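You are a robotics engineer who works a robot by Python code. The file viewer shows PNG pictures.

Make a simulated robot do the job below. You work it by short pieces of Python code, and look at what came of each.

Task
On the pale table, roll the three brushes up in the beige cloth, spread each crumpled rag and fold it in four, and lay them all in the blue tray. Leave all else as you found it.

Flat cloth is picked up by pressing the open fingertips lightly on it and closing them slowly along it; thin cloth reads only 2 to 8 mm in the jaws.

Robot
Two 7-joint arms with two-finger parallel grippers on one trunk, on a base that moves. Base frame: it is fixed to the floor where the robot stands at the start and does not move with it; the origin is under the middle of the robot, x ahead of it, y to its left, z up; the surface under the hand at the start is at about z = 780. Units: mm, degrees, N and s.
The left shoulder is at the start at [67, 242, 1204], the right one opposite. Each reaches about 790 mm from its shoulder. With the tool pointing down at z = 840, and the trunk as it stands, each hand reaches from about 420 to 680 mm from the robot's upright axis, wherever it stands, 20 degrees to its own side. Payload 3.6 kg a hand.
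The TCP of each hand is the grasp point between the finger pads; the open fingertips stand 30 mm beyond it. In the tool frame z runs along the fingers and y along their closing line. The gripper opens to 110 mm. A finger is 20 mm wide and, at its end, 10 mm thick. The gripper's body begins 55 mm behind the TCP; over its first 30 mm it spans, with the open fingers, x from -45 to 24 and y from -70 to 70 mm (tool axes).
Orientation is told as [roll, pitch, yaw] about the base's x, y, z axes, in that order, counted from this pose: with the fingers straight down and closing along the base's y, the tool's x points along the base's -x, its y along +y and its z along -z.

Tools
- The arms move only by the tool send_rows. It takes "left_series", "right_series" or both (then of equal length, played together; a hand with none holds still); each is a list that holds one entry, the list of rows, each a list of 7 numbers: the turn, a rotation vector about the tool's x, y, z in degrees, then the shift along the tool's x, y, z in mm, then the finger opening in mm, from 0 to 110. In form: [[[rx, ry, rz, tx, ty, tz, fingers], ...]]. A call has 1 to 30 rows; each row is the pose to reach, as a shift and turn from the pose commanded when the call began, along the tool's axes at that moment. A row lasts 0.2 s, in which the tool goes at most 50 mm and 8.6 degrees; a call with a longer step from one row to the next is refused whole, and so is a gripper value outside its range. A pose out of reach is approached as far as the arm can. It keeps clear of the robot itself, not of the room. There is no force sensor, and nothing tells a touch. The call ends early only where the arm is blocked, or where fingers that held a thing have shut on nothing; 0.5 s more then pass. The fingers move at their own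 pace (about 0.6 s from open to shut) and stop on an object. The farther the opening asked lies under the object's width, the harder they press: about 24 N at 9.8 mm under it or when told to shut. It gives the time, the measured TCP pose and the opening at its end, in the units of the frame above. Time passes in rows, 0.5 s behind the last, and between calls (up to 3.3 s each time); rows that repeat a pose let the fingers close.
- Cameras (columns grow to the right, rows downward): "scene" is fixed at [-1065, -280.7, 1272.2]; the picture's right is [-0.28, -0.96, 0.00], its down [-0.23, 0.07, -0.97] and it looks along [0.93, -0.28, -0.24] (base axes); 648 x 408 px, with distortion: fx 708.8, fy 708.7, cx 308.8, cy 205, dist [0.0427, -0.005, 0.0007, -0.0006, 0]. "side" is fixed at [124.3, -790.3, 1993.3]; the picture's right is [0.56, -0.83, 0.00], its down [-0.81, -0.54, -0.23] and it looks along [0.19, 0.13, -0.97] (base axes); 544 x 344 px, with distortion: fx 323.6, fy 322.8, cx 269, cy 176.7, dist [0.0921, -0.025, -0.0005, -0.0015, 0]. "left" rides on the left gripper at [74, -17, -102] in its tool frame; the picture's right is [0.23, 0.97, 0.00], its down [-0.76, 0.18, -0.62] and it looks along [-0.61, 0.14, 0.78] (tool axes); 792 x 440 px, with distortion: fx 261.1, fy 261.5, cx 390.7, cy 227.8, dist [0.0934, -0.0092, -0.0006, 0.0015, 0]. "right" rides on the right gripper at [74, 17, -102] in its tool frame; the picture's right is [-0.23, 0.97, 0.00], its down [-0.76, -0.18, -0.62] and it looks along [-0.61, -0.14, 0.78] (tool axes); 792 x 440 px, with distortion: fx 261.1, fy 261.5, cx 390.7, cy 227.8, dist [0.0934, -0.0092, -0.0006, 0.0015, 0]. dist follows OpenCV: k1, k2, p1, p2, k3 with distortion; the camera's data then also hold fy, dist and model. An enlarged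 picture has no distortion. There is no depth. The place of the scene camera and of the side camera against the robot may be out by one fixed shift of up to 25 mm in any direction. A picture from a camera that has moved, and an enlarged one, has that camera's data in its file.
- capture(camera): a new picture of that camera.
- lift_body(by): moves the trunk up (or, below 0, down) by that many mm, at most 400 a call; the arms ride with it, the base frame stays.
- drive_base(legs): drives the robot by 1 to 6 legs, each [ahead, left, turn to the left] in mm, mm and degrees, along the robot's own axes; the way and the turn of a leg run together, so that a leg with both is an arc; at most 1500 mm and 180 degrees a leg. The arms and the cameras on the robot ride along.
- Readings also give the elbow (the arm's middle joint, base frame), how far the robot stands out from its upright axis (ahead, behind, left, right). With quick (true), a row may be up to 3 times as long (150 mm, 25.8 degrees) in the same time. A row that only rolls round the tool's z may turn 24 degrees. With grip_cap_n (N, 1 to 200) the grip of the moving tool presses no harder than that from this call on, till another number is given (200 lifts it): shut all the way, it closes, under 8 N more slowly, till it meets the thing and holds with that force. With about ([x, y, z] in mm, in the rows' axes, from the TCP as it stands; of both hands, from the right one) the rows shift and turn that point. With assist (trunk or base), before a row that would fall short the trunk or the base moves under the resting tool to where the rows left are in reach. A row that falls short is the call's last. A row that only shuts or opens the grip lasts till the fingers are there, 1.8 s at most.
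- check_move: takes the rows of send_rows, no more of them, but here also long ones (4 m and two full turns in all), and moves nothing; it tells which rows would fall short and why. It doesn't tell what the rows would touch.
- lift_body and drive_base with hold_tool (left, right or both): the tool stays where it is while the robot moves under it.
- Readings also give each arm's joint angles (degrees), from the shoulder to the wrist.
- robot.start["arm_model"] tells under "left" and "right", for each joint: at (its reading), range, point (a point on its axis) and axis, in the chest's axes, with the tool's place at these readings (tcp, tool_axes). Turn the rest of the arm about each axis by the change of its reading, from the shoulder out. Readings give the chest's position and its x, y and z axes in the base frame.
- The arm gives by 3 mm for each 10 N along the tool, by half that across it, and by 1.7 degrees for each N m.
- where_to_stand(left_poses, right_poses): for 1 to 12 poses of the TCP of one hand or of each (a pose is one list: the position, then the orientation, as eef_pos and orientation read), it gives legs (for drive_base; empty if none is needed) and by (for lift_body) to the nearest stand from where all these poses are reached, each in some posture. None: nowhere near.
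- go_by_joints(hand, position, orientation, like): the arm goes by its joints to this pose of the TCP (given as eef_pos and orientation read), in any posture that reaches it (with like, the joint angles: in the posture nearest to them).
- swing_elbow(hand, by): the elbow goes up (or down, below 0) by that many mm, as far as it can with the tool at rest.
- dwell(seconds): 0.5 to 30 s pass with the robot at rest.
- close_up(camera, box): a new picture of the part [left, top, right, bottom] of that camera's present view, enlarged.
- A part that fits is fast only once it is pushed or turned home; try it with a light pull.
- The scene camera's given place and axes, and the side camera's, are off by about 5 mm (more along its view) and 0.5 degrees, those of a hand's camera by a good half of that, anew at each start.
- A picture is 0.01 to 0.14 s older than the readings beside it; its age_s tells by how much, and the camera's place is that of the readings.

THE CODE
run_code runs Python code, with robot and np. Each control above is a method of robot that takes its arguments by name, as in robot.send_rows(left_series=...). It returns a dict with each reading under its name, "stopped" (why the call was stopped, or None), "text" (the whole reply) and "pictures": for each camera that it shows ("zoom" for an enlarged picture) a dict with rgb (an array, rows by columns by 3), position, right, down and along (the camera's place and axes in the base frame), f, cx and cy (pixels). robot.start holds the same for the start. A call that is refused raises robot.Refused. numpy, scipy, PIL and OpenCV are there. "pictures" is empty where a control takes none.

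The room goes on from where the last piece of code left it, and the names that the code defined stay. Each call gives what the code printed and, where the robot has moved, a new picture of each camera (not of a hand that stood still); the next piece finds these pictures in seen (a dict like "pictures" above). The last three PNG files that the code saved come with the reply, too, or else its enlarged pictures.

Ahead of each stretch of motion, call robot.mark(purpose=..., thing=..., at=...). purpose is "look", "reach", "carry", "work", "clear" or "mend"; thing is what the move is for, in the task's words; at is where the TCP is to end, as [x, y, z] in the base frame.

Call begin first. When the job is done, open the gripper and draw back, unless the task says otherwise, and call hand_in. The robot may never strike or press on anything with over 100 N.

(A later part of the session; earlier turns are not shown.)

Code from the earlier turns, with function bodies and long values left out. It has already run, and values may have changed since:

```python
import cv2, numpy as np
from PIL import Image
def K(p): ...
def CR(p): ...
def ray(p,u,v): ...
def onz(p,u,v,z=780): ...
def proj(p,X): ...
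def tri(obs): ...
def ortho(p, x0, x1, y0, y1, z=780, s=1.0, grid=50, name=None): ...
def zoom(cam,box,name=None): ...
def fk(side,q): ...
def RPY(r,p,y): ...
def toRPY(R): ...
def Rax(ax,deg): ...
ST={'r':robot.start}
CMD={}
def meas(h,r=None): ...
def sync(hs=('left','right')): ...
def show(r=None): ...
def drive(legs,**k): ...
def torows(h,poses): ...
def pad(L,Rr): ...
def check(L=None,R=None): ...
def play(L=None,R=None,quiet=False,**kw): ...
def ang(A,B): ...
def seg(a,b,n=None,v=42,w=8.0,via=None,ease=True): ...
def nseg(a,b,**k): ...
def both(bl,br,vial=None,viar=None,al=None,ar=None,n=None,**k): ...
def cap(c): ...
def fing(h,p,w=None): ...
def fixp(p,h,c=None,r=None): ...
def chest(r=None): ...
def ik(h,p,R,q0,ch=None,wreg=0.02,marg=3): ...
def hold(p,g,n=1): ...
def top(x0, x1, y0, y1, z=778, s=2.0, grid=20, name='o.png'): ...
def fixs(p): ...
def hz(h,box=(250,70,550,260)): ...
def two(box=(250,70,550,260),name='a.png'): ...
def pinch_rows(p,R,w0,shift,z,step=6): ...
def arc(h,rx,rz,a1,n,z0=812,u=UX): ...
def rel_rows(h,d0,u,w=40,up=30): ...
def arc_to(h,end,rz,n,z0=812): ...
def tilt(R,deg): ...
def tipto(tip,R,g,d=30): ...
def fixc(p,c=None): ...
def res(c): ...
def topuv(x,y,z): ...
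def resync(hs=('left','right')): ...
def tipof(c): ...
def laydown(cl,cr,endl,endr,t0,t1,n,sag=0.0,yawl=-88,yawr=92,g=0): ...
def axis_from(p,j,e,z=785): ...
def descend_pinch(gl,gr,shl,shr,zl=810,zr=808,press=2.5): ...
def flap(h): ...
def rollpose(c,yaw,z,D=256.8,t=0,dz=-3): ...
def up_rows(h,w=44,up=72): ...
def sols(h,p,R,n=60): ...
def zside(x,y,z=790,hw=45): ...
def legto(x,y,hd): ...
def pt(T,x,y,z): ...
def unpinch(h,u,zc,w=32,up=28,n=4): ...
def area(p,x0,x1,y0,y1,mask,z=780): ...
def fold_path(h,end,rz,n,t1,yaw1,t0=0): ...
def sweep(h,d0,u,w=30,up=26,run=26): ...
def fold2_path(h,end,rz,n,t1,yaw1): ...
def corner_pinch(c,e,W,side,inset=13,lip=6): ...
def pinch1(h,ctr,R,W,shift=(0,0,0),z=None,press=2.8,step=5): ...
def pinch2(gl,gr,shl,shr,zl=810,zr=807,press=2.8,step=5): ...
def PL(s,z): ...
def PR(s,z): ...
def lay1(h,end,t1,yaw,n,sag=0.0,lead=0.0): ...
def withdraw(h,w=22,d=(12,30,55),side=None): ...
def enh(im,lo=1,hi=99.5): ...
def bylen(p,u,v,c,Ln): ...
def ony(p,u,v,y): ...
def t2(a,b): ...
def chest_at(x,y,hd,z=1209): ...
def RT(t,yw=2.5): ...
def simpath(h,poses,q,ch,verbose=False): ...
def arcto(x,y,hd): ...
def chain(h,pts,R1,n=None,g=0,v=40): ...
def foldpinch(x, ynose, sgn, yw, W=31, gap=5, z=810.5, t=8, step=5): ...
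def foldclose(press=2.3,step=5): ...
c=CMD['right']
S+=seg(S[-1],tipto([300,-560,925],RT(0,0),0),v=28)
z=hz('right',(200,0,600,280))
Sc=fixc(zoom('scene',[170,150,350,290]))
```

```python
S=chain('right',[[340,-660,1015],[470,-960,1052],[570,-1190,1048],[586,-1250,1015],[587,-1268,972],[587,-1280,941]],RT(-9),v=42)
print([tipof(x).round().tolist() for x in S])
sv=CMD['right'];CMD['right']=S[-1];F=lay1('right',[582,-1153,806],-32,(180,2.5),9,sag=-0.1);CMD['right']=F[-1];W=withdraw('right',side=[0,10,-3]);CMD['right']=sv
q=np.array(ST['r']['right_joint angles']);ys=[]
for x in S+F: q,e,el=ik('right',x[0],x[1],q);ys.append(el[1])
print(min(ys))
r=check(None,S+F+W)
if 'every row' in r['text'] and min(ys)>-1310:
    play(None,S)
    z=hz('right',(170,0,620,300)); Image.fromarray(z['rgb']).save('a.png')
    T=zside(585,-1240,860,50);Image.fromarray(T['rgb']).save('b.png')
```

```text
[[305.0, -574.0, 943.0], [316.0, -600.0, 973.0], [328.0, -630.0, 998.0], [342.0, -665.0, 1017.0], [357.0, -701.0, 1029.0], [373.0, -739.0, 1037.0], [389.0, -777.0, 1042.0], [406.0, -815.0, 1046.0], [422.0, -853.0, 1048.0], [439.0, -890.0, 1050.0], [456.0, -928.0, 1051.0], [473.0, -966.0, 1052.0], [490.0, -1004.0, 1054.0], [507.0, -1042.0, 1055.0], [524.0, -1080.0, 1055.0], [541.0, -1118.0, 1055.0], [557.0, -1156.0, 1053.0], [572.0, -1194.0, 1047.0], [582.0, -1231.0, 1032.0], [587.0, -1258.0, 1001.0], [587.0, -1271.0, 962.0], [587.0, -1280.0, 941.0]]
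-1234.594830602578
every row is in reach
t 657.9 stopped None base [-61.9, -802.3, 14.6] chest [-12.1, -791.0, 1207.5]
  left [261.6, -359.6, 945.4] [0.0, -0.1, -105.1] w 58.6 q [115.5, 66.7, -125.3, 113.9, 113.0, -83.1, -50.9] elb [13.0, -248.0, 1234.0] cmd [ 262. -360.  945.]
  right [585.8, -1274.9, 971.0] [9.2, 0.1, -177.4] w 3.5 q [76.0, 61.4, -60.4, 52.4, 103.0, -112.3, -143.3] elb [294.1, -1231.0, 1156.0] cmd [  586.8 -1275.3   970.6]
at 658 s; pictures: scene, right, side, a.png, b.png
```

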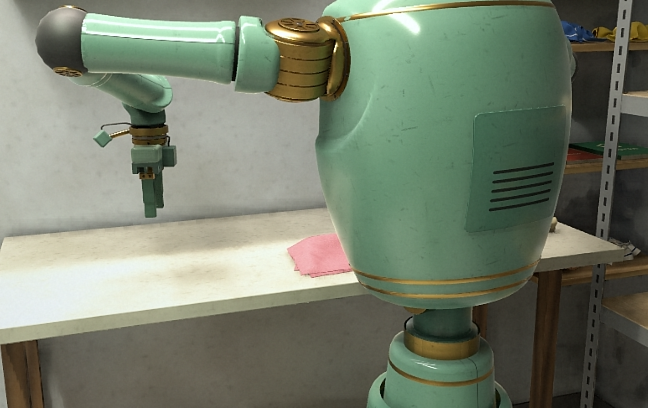

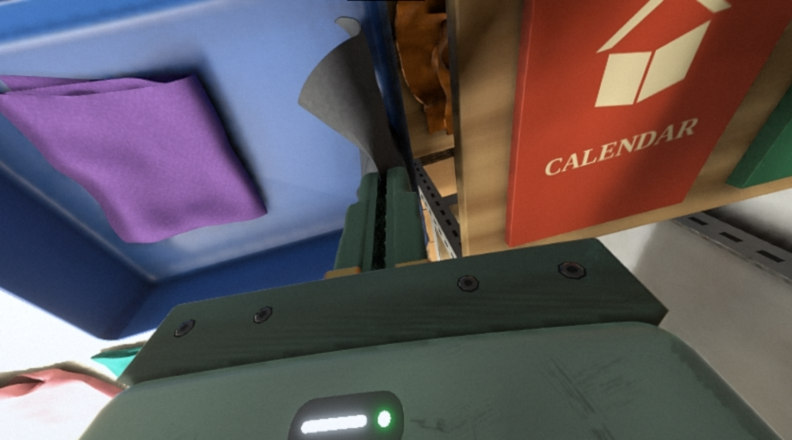

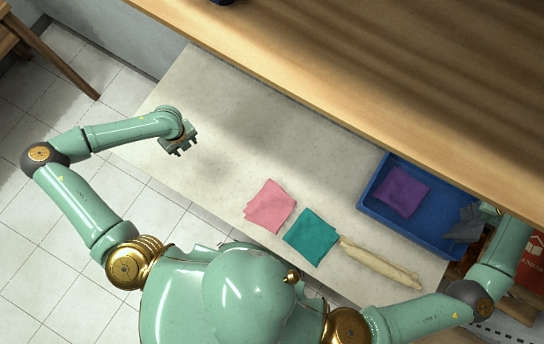

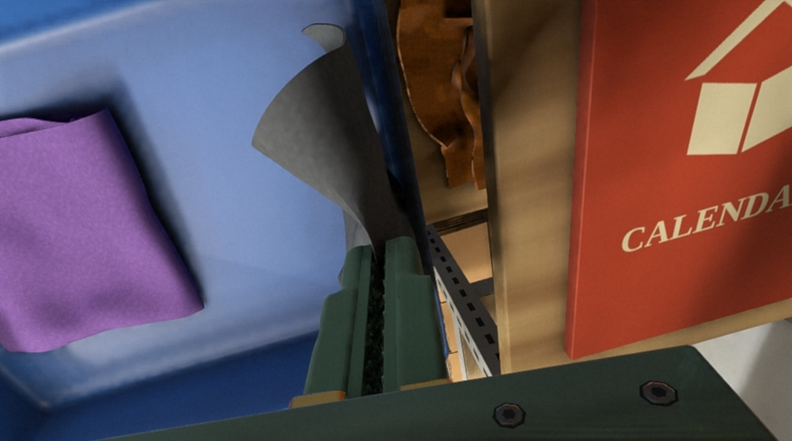

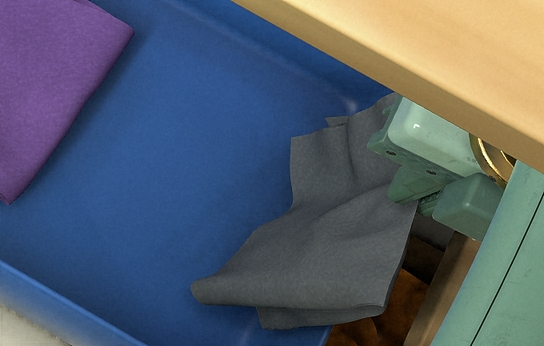

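```python
T=zside(585,-1260,850,32);Image.fromarray(np.vstack([T['rgb'],np.clip((T['rgb'].astype(float)-40)*3,0,255).astype(np.uint8)])).resize((816,1038),Image.LANCZOS).save('b.png')
T0=zside(585,-1240,860,50)
for uv in[(192,290),(262,327),(290,137),(327,120),(291,205)]: print(uv,onz(T0,*uv,802).round())
zz=hz('right',(170,0,620,300));print(onz(zz,303,32,802).round(),onz(zz,345,28,802).round(),onz(zz,252,145,925).round())
```

```text
(192, 290) [  514. -1254.   802.]
(262, 327) [  518. -1301.   802.]
(290, 137) [  637. -1262.   802.]
(327, 120) [  661. -1277.   802.]
(291, 205) [  598. -1282.   802.]
[  660. -1269.   802.] [  658. -1292.   802.] [  633. -1246.   925.]
at 659 s; pictures: b.png
```

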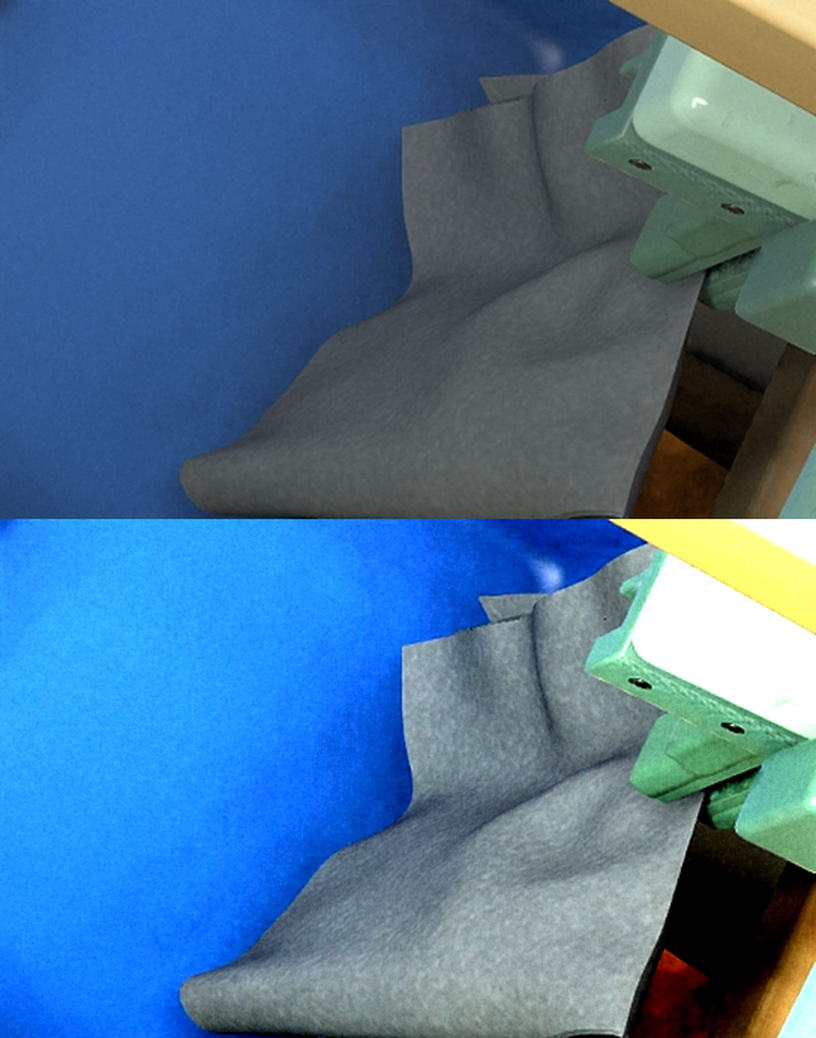

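```python
c0=tipto([587,-1283,927],RT(-9),0)
sv=CMD['right'];CMD['right']=c0;F=[c0]+lay1('right',[582,-1150,806],-32,(180,2.5),10,sag=-0.3);CMD['right']=sv
r=check(None,F)
if 'every row' in r['text']:
    play(None,F)
    z=hz('right',(170,0,620,300)); Image.fromarray(z['rgb']).save('a.png')
    top(420,700,-1330,-1050,z=795,s=3,grid=50)
```

```text
every row is in reach
t 661.7 stopped None base [-61.9, -802.3, 14.6] chest [-12.1, -790.9, 1207.3]
  left [261.6, -359.6, 945.4] [0.0, -0.1, -105.1] w 58.6 q [115.5, 66.7, -125.3, 113.9, 113.0, -83.2, -50.8] elb [13.0, -248.0, 1234.0] cmd [ 262. -360.  945.]
  right [581.1, -1133.6, 832.2] [32.1, 0.2, -177.5] w 3.5 q [67.0, 42.9, -75.6, 59.6, 81.3, -108.9, -112.0] elb [327.1, -1150.0, 1084.8] cmd [  581.3 -1134.1   831.4]
at 662 s; pictures: scene, right, side, a.png, o.png
```

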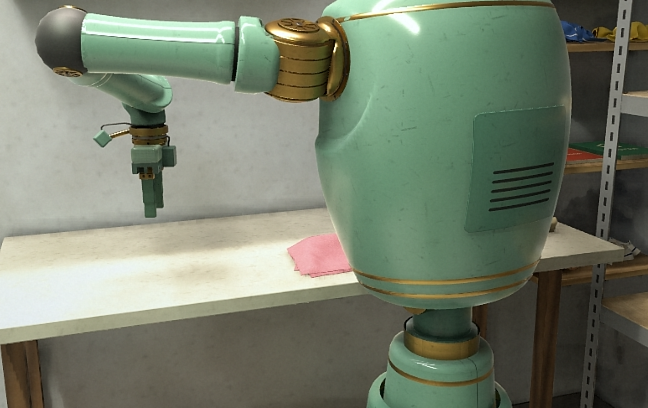

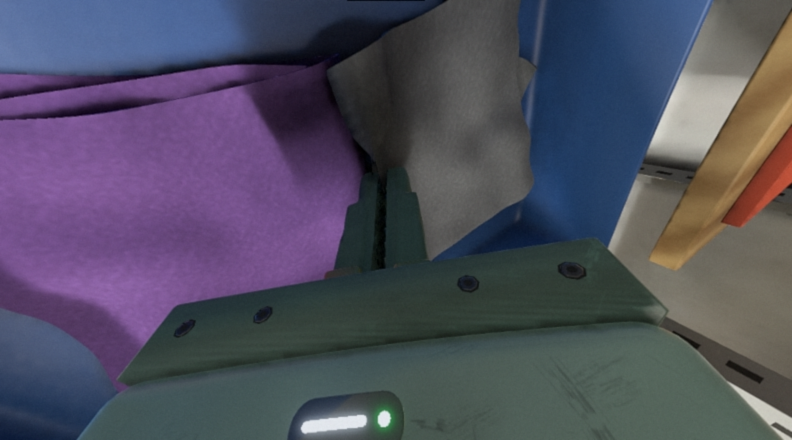

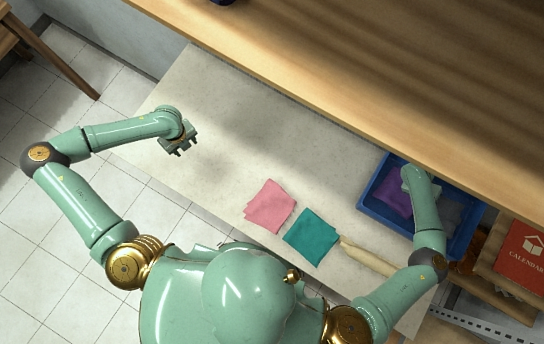

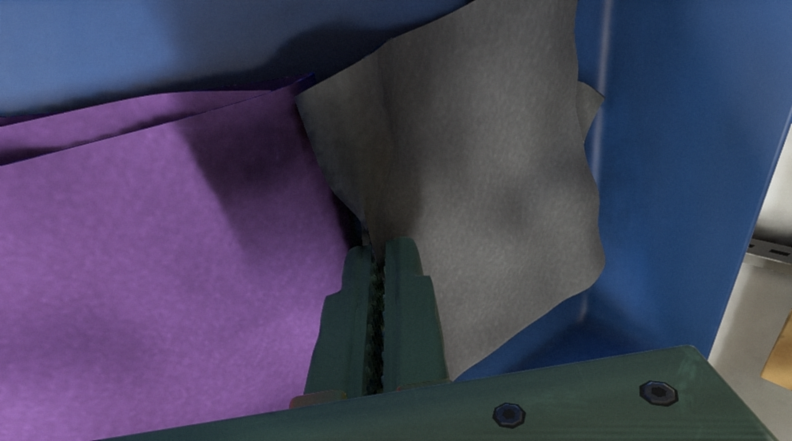

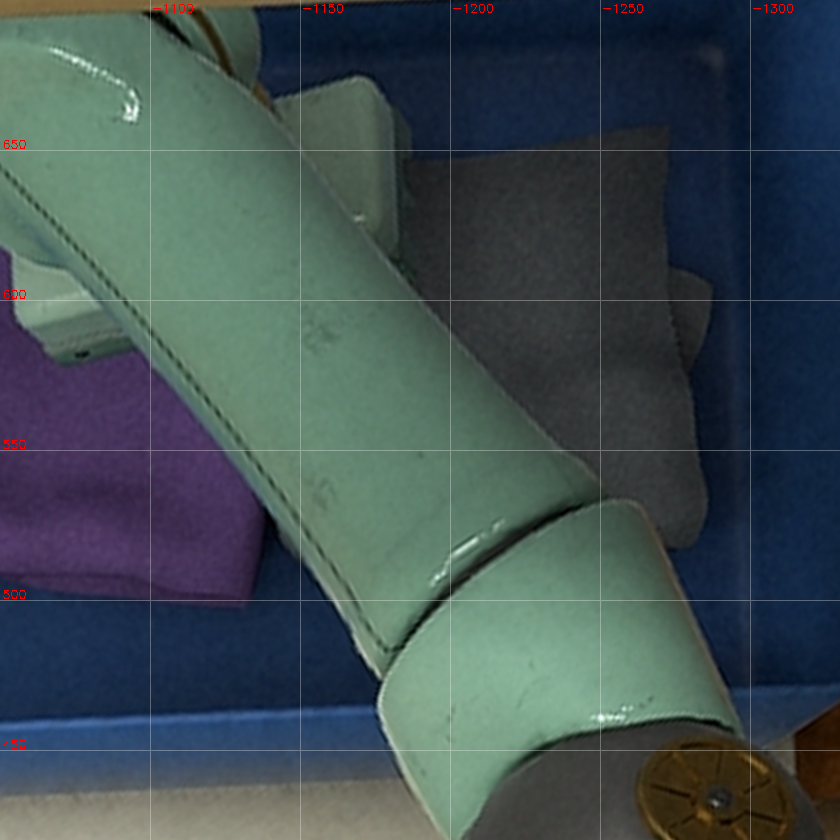

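```python
robot.mark(purpose='mend',thing='grey rag',at=[583,-1200,955])
g=tipto([584,-1222,932],RT(-42),0)
S=seg(CMD['right'],g,v=30)
r=check(None,S)
if 'every row' in r['text']:
    play(None,S)
    z=hz('right',(170,0,720,300)); Image.fromarray(z['rgb']).save('a.png');ST['z']=z
    T=zside(585,-1240,850,36);ST['T']=T;Image.fromarray(np.clip((T['rgb'].astype(float)-30)*2.2,0,255).astype(np.uint8)).resize((816,519),Image.LANCZOS).save('b.png')
```

```text
every row is in reach
t 663.3 stopped None base [-61.9, -802.3, 14.6] chest [-12.2, -791.0, 1207.3]
  left [261.5, -359.6, 945.4] [0.0, -0.1, -105.1] w 58.6 q [115.5, 66.7, -125.3, 113.9, 113.0, -83.2, -50.8] elb [13.0, -248.0, 1234.0] cmd [ 262. -360.  945.]
  right [582.5, -1201.4, 955.8] [41.8, -0.2, -177.4] w 3.5 q [75.4, 53.7, -74.1, 71.0, 88.7, -130.3, -107.1] elb [317.0, -1197.0, 1135.0] cmd [  583.1 -1201.9   954.3]
at 664 s; pictures: scene, right, side, a.png, b.png
```

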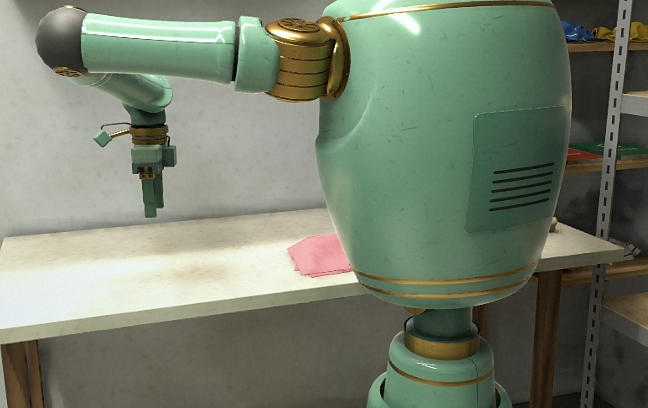

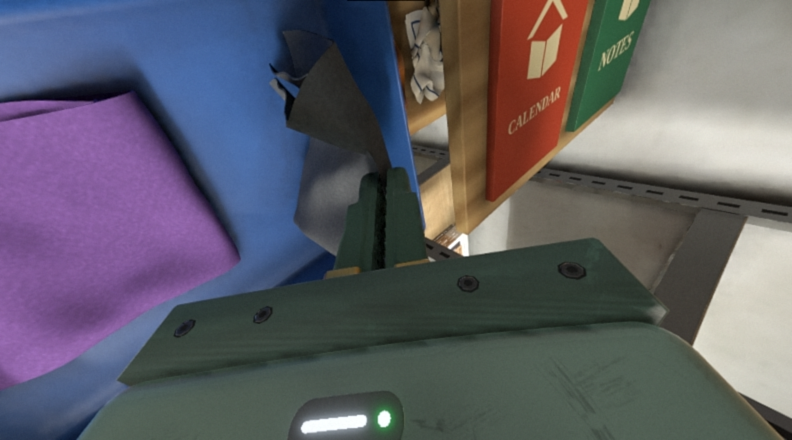

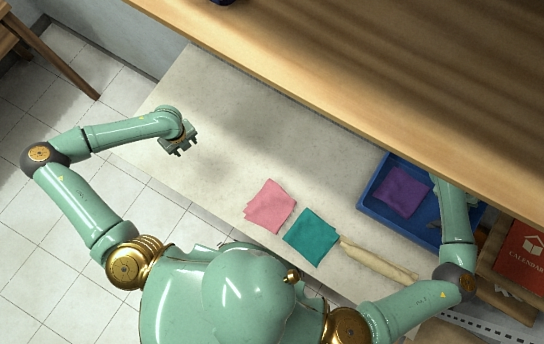

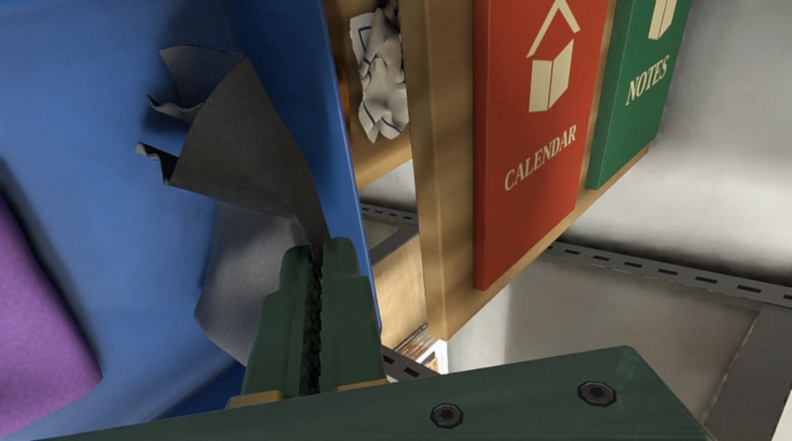

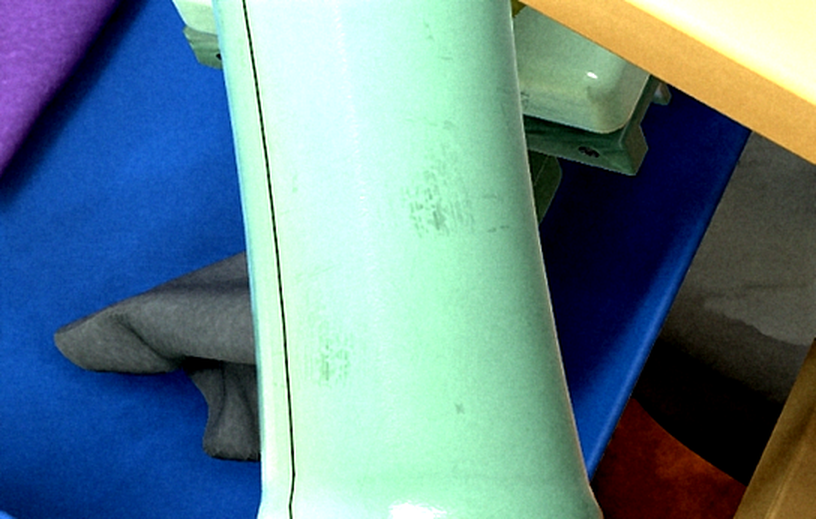

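```python
S=chain('right',[[583,-1170,972],[579,-1060,975],[577,-1005,958],[577,-996,944]],RT(-6),v=36)
print([tipof(x).round().tolist() for x in S])
r=check(None,S)
if 'every row' in r['text']:
    robot.mark(purpose='mend',thing='grey rag',at=[580,-1140,848])
    play(None,S)
    z=hz('right',(170,0,620,300)); Image.fromarray(z['rgb']).save('a.png');ST['z']=z
    T=zside(577,-1000,860,36);ST['T']=T;Image.fromarray(np.clip((T['rgb'].astype(float)-20)*1.8,0,255).astype(np.uint8)).resize((816,519),Image.LANCZOS).save('b.png')
```

```text
[[584.0, -1209.0, 946.0], [583.0, -1180.0, 968.0], [582.0, -1146.0, 978.0], [581.0, -1111.0, 979.0], [580.0, -1076.0, 977.0], [578.0, -1040.0, 971.0], [577.0, -1007.0, 960.0], [577.0, -996.0, 944.0]]
every row is in reach
t 669.0 stopped None base [-61.9, -802.3, 14.6] chest [-12.2, -791.2, 1207.3]
  left [261.5, -359.8, 945.5] [0.0, -0.1, -105.1] w 58.6 q [115.5, 66.7, -125.3, 113.9, 113.0, -83.2, -50.8] elb [13.0, -248.0, 1234.0] cmd [ 262. -360.  945.]
  right [576.2, -992.3, 973.9] [6.0, 0.1, -177.6] w 3.2 q [78.0, 43.1, -64.7, 75.4, 113.3, -126.3, -95.6] elb [345.2, -1147.0, 1134.9] cmd [ 576.9 -992.9  973.8]
at 670 s; pictures: scene, right, side, a.png, b.png
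```

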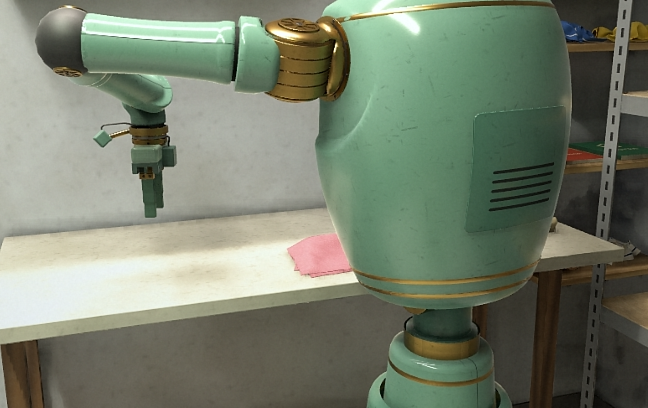

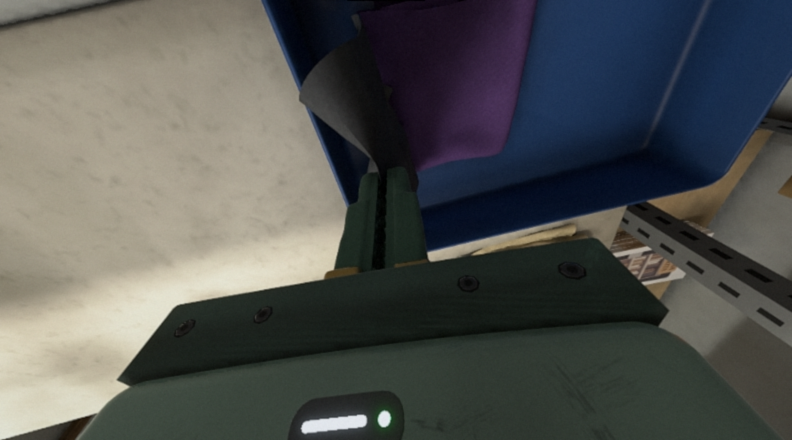

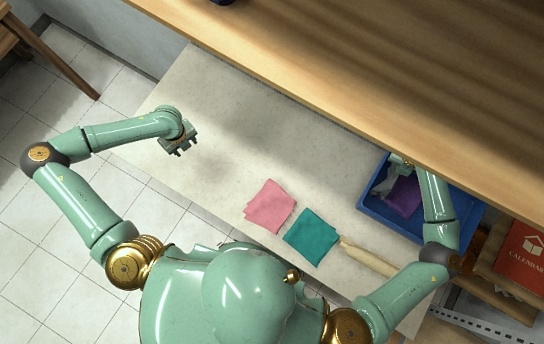

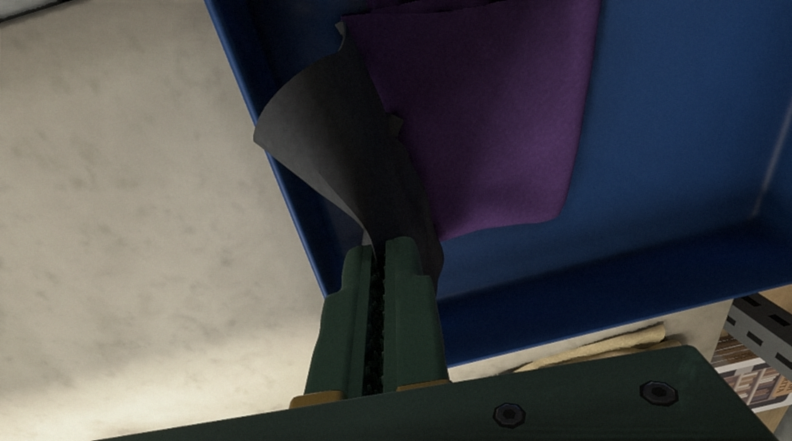

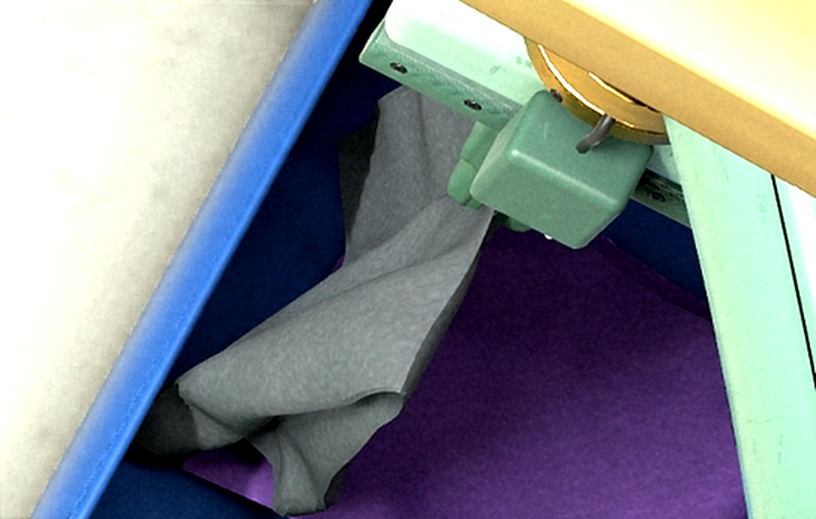

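```python
def lay2(end,t0,t1,n=10,sag=-0.2,yw=2.5,p=1.8):
    a=tipof(CMD['right']);end=np.array(end,float);w=np.ones(n);w[0]=w[-1]=.6;out=[]
    for s in np.minimum(np.cumsum(w)/w.sum(),1):
        q=a+(end-a)*s;q[2]=a[2]+(end[2]-a[2])*(s+sag*s*(1-s))
        out.append(tipto(q,RT(t0+(t1-t0)*s**p,yw),0))
    return out
F=lay2([580,-1134,821],-6,27,n=10,sag=-0.05,p=1.6)
r=check(None,F)
if 'every row' in r['text']:
    robot.mark(purpose='carry',thing='grey rag',at=F[-1][0].round().tolist())
    play(None,F)
    z=hz('right',(170,0,620,300)); Image.fromarray(z['rgb']).save('a.png')
    top(420,700,-1200,-920,z=805,s=3,grid=50)
```

```text
every row is in reach
t 673.0 stopped None base [-61.9, -802.3, 14.6] chest [-12.1, -791.3, 1207.4]
  left [261.6, -359.8, 945.5] [0.0, -0.1, -105.1] w 58.6 q [115.5, 66.8, -125.3, 113.9, 113.0, -83.2, -50.8] elb [13.0, -248.0, 1234.0] cmd [ 262. -360.  945.]
  right [580.3, -1147.4, 848.9] [-27.1, 0.3, -177.5] w 3.2 q [59.0, 48.5, -43.4, 36.8, 121.2, -100.8, -160.0] elb [305.2, -1185.0, 1084.0] cmd [  580.6 -1147.6   847.7]
at 673 s; pictures: scene, right, side, a.png, o.png
```

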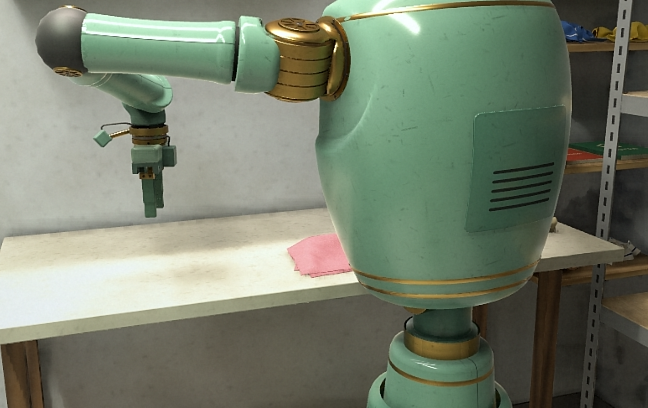

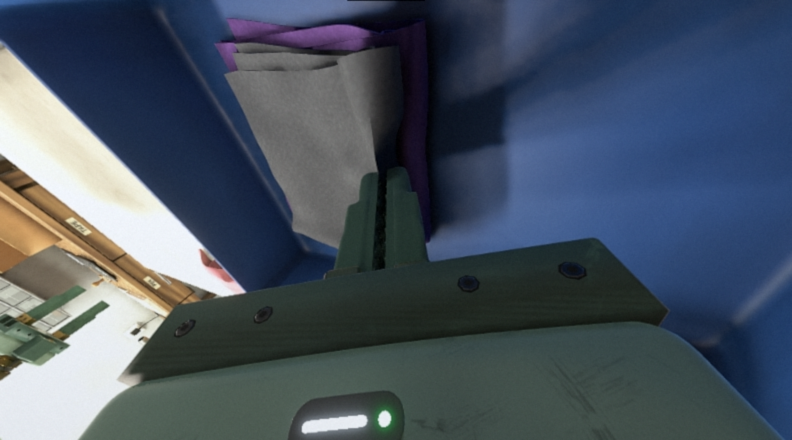

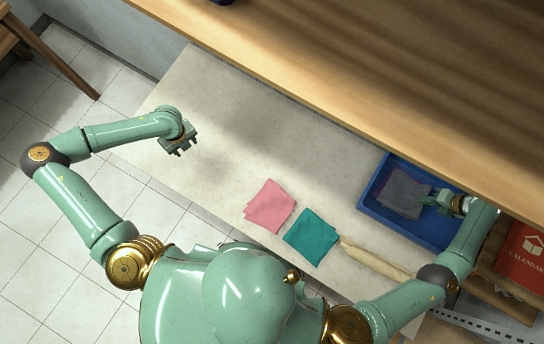

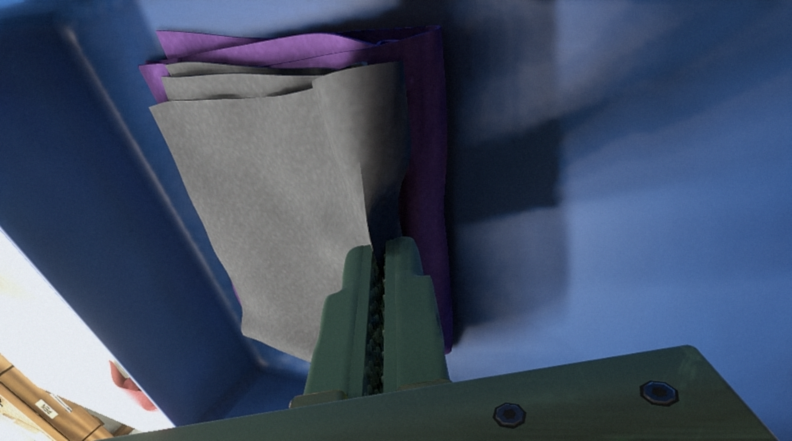

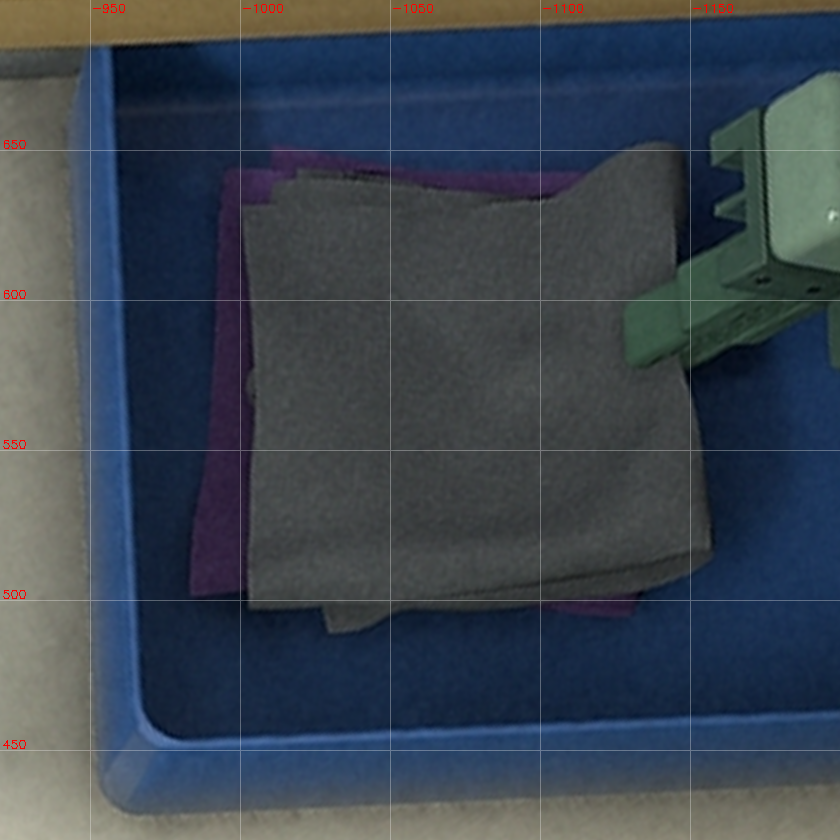

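```python
W=withdraw('right',d=(12,30,52),side=[0,-10,-2])
sv=CMD['right'];CMD['right']=W[-1]
S=chain('right',[[555,-1135,922],[440,-1000,930],[310,-870,885],[265,-821,824]],RT(-5,-4.5),g=40,v=45);CMD['right']=sv
print([tipof(x).round().tolist() for x in W+S])
r=check(None,W+S)
if 'every row' in r['text']:
    robot.mark(purpose='clear',thing='grey rag',at=W[-1][0].round().tolist())
    play(None,W,quiet=True)
    zz=hz('right',(170,0,620,300)); Image.fromarray(zz['rgb']).save('b.png')
    robot.mark(purpose='reach',thing='teal rag',at=[265,-819,812])
    play(None,S)
    z=hz('right',(200,0,660,300)); Image.fromarray(z['rgb']).save('a.png');ST['z']=z
    top(420,700,-1200,-920,z=805,s=3,grid=50)
```

```text
[[580.0, -1134.0, 821.0], [580.0, -1138.0, 823.0], [580.0, -1149.0, 830.0], [581.0, -1158.0, 846.0], [581.0, -1168.0, 865.0], [575.0, -1160.0, 887.0], [557.0, -1137.0, 920.0], [531.0, -1105.0, 934.0], [503.0, -1071.0, 937.0], [474.0, -1038.0, 935.0], [445.0, -1005.0, 931.0], [415.0, -974.0, 925.0], [384.0, -943.0, 918.0], [354.0, -913.0, 908.0], [324.0, -884.0, 894.0], [297.0, -856.0, 873.0], [275.0, -833.0, 843.0], [265.0, -821.0, 824.0]]
every row is in reach
t 678.0 stopped None base [-61.9, -802.3, 14.6] chest [-12.3, -791.2, 1207.3]
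  left [261.4, -359.8, 945.6] [0.0, -0.1, -105.1] w 58.6 q [115.5, 66.7, -125.3, 113.9, 113.0, -83.2, -50.8] elb [13.0, -248.0, 1234.0] cmd [ 262. -360.  945.]
  right [264.2, -818.3, 854.5] [5.0, 0.1, 175.6] w 39.4 q [61.8, 29.5, -87.4, 123.8, 99.9, -122.7, -25.9] elb [326.0, -1084.9, 1039.1] cmd [ 265.2 -818.4  853.9]
at 678 s; pictures: scene, right, side, b.png, a.png, o.png
```

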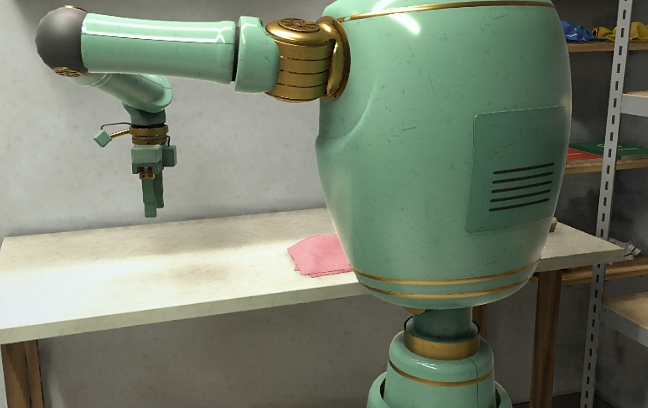

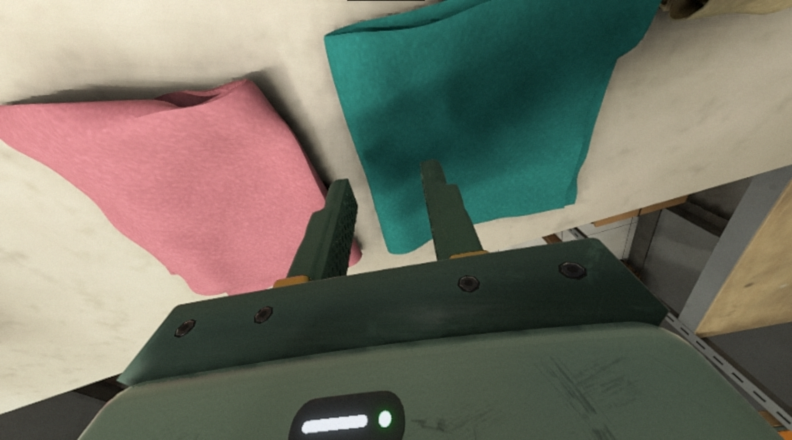

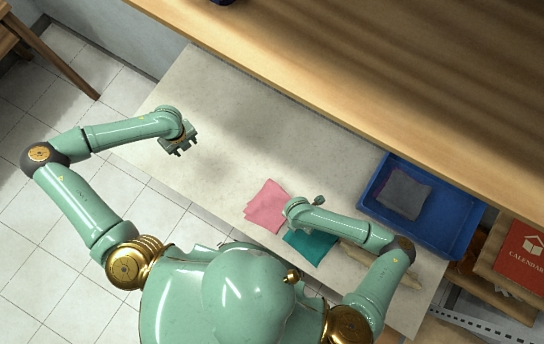

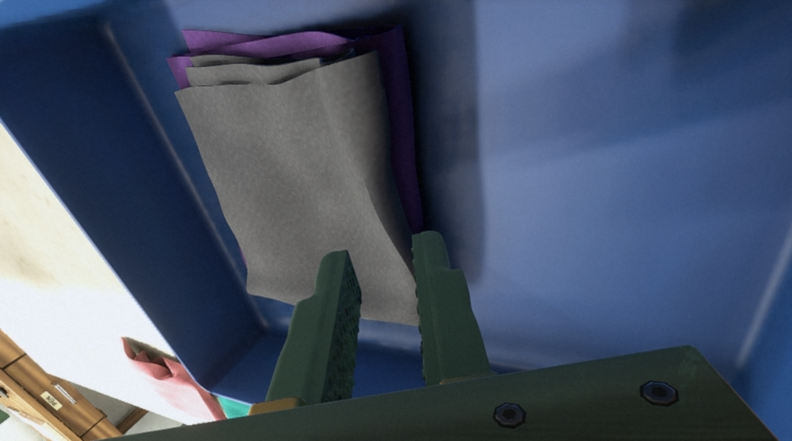

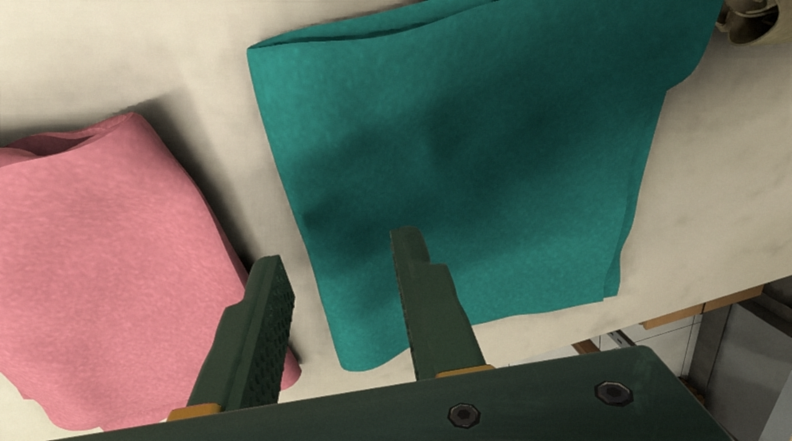

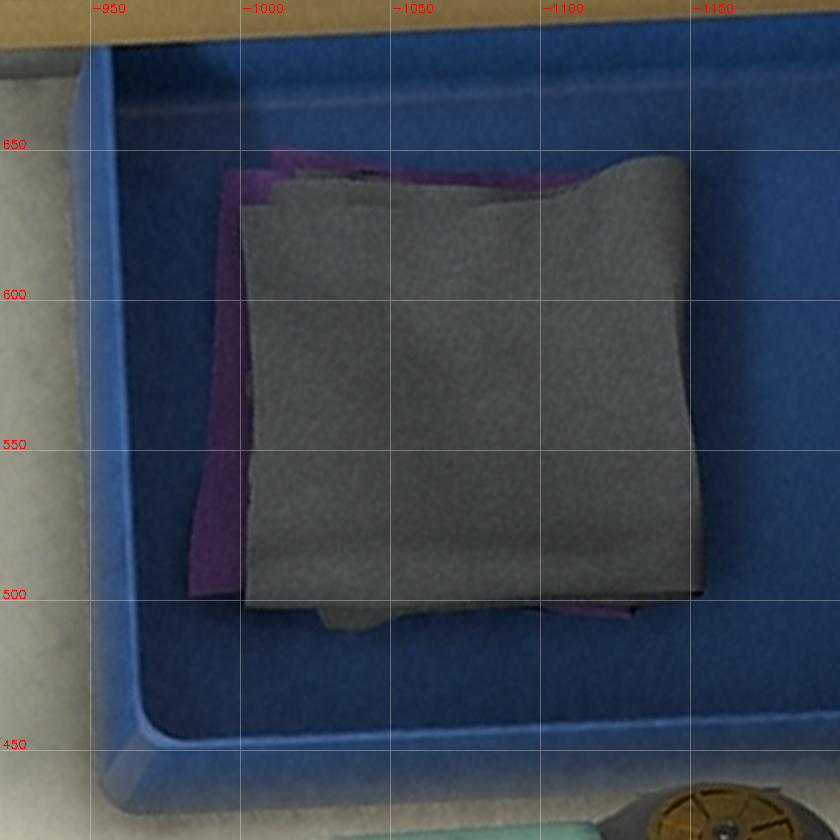

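```python
z=ST['z']
P=np.array([onz(z,*uv,790) for uv in[(248,52),(275,160),(305,245),(338,360)]]);print(P.round())
k=np.polyfit(P[:,0],P[:,1],1);xm=(P[0,0]+P[-1,0])/2;print(xm,np.polyval(k,xm),np.degrees(np.arctan(k[0])))
print('pink',[onz(z,*uv,790).round().tolist() for uv in[(140,116),(205,200),(245,280),(300,365)]])
```

```text
[[ 333. -813.  790.]
 [ 299. -808.  790.]
 [ 261. -806.  790.]
 [ 191. -798.  790.]]
262.28863295741417 -805.207710695481 -5.652277992364285
pink [[328.0, -768.0, 790.0], [294.0, -775.0, 790.0], [254.0, -773.0, 790.0], [195.0, -777.0, 790.0]]
at 678 s; pictures: none, as the robot has not moved
```

```python
robot.mark(purpose='reach',thing='teal rag',at=[262,-817,812])
g,u,zc=foldpinch(262,-805,-1,-5.5,W=39.4,gap=5,z=809.5,t=5)
z=hz('right',(250,40,550,250)); Image.fromarray(z['rgb']).save('b.png')
foldclose(press=2.6)
z=hz('right',(200,0,600,260)); Image.fromarray(z['rgb']).save('a.png')
```

```text
touch 812.8 cmd 809.5
t 680.9 stopped None base [-61.9, -802.3, 14.6] chest [-12.7, -790.6, 1207.8]
  left [261.1, -359.4, 945.4] [0.0, -0.1, -105.1] w 58.6 q [115.4, 66.7, -125.3, 113.8, 113.0, -83.1, -50.9] elb [13.0, -248.0, 1234.0] cmd [ 262. -360.  945.]
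  right [259.3, -832.1, 813.0] [4.7, 0.1, 174.7] w 6.5 q [54.0, 31.9, -86.8, 121.3, 89.6, -118.4, -32.1] elb [301.9, -1103.0, 1013.9] cmd [ 259.2 -833.7  810.2]
at 681 s; pictures: scene, right, side, b.png, a.png
```

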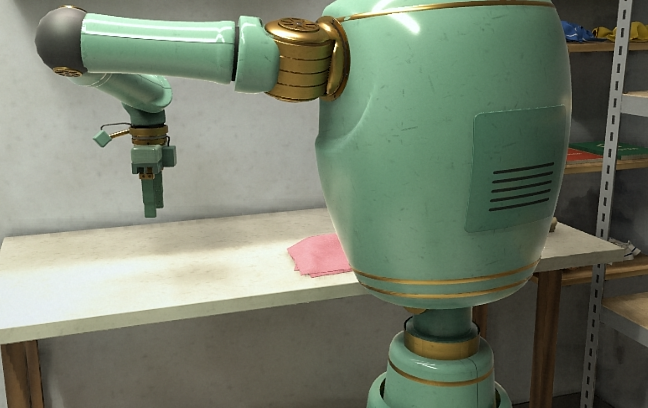

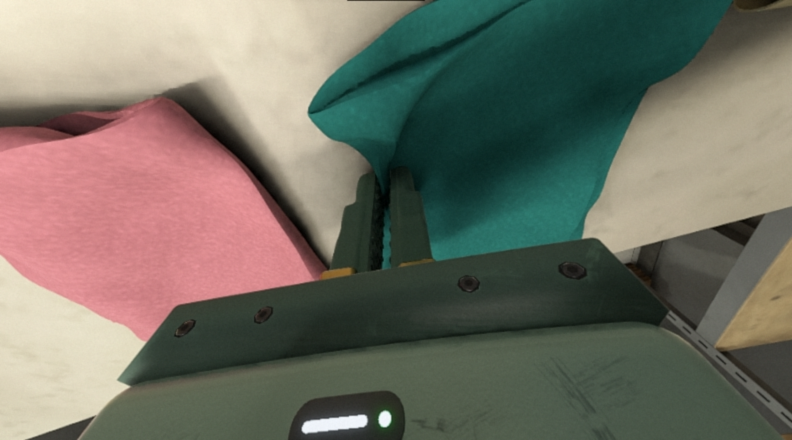

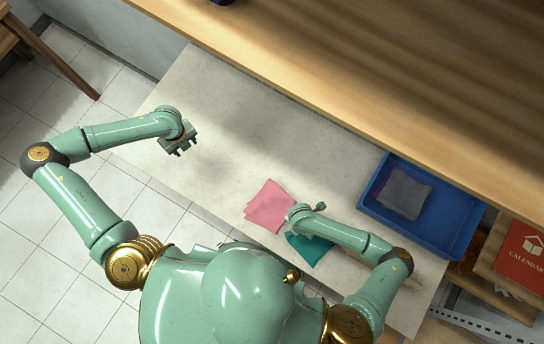

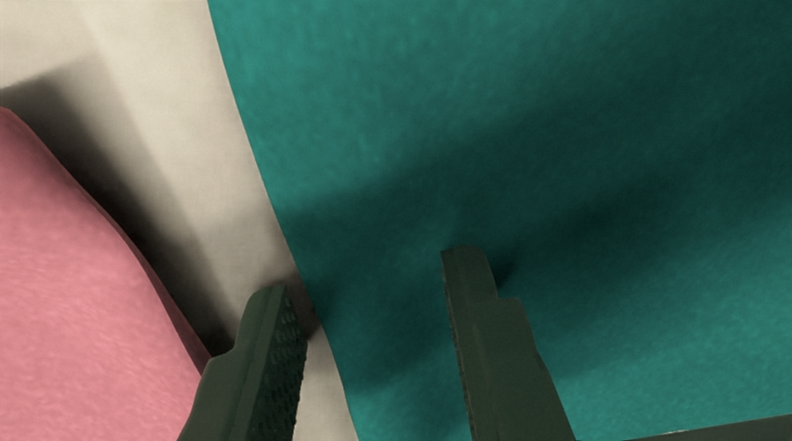

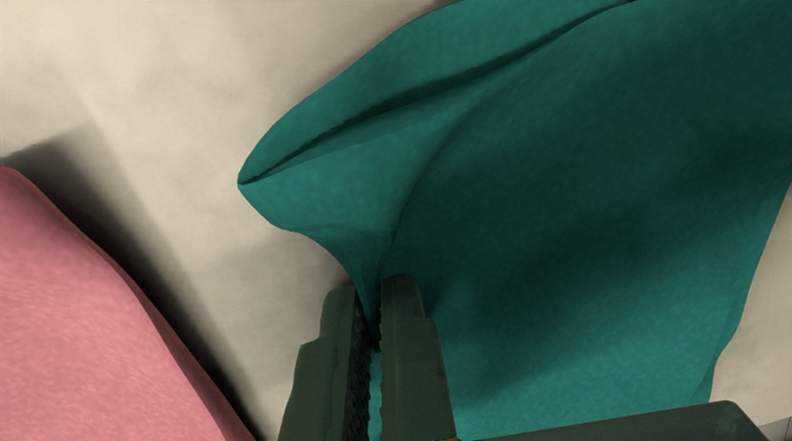

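```python
robot.mark(purpose='carry',thing='teal rag',at=[582,-1145,832])
c=CMD['right']
S=[[c[0]+[0,-1,8],c[1],0]]
S+=seg(S[-1],tipto([290,-860,945],RT(0,-2),0),via=[c[0]+[0,-12,80]],v=30)
r=check(None,S)
if 'every row' in r['text']:
    play(None,S)
    z=hz('right',(170,0,620,300)); Image.fromarray(z['rgb']).save('a.png')
    T=zside(290,-860,860,36);ST['T']=T;Image.fromarray(T['rgb']).resize((816,519),Image.LANCZOS).save('b.png')
    zl=cap('left')
```

```text
every row is in reach
t 682.9 stopped None base [-61.9, -802.3, 14.6] chest [-12.3, -790.6, 1207.5]
  left [261.4, -359.5, 945.3] [0.0, -0.1, -105.1] w 58.6 q [115.5, 66.7, -125.3, 113.9, 113.0, -83.1, -50.9] elb [13.0, -248.0, 1234.0] cmd [ 262. -360.  945.]
  right [289.5, -859.1, 975.4] [0.2, -0.1, 177.8] w 3.5 q [77.8, 41.8, -78.7, 136.7, 121.3, -123.2, -27.8] elb [346.1, -1140.0, 1125.9] cmd [ 290. -860.  975.]
at 684 s; pictures: scene, right, side, a.png, b.png
```

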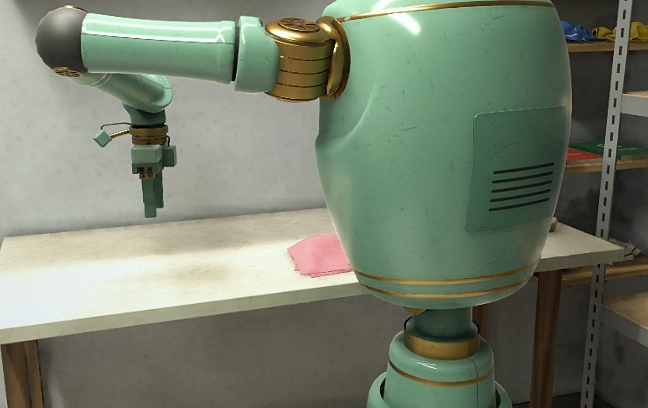

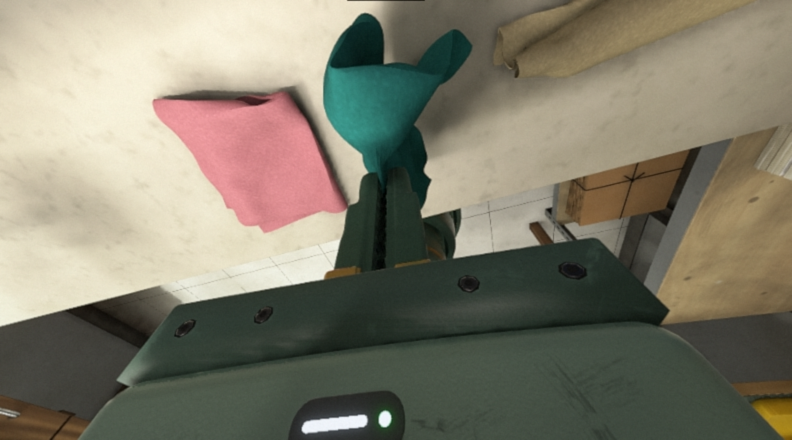

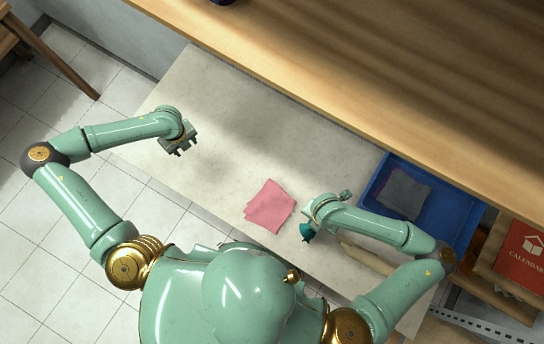

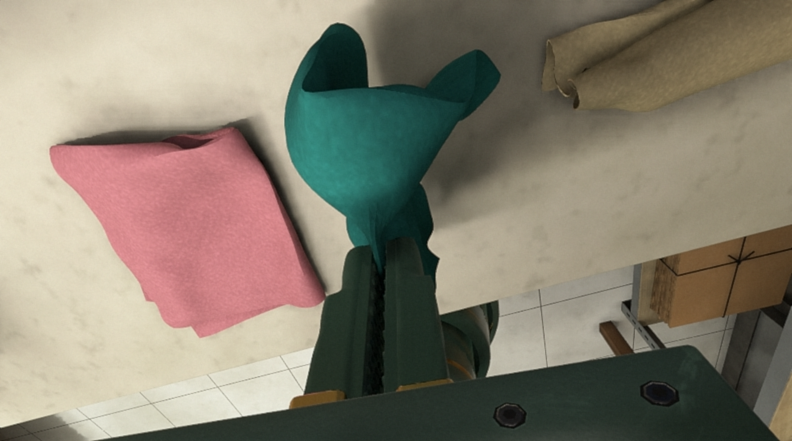

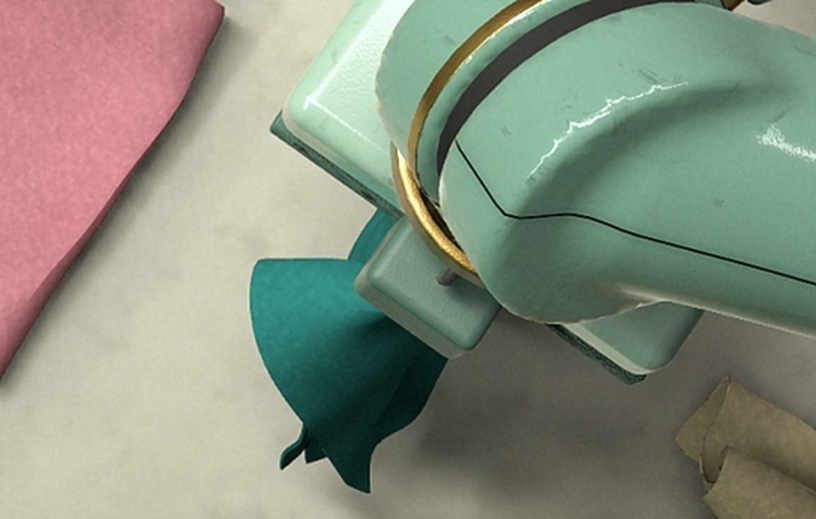

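```python
S=chain('right',[[350,-905,1030],[470,-1060,1052],[565,-1185,1046],[586,-1232,1012],[588,-1252,972],[588,-1270,940]],RT(0),v=40)
print([tipof(x).round().tolist() for x in S])
q=np.array(ST['r']['right_joint angles']);ys=[]
for x in S: q,e,el=ik('right',x[0],x[1],q);ys.append(el[1])
print(min(ys),q.round())
r=check(None,S)
if 'every row' in r['text'] and min(ys)>-1310:
    play(None,S)
    z=hz('right',(170,0,620,300)); Image.fromarray(z['rgb']).save('a.png');ST['z']=z
    T=zside(585,-1255,855,36);ST['T']=T;Image.fromarray(np.clip((T['rgb'].astype(float)-10)*1.8,0,255).astype(np.uint8)).resize((816,519),Image.LANCZOS).save('b.png')
```

```text
[[300.0, -865.0, 963.0], [318.0, -877.0, 994.0], [339.0, -894.0, 1021.0], [363.0, -919.0, 1038.0], [386.0, -948.0, 1046.0], [409.0, -979.0, 1050.0], [432.0, -1009.0, 1051.0], [455.0, -1040.0, 1052.0], [478.0, -1070.0, 1052.0], [502.0, -1101.0, 1053.0], [526.0, -1131.0, 1053.0], [549.0, -1161.0, 1051.0], [569.0, -1192.0, 1043.0], [583.0, -1222.0, 1024.0], [588.0, -1243.0, 993.0], [588.0, -1259.0, 958.0], [588.0, -1270.0, 940.0]]
-1255.2500632977244 [  72.   57.  -45.   43.  103. -118. -149.]
every row is in reach
t 688.8 stopped None base [-61.9, -802.3, 14.6] chest [-12.2, -791.0, 1208.1]
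  left [261.5, -359.6, 945.5] [0.0, -0.1, -105.1] w 58.6 q [115.3, 66.7, -125.3, 113.8, 112.9, -83.0, -50.9] elb [13.0, -248.0, 1234.9] cmd [ 262. -360.  945.]
  right [587.5, -1270.0, 970.5] [0.0, 0.3, -177.4] w 3.5 q [70.5, 56.9, -41.4, 44.6, 102.0, -119.0, -147.7] elb [302.3, -1217.0, 1141.1] cmd [  588. -1270.   970.]
at 689 s; pictures: scene, right, side, a.png, b.png
```

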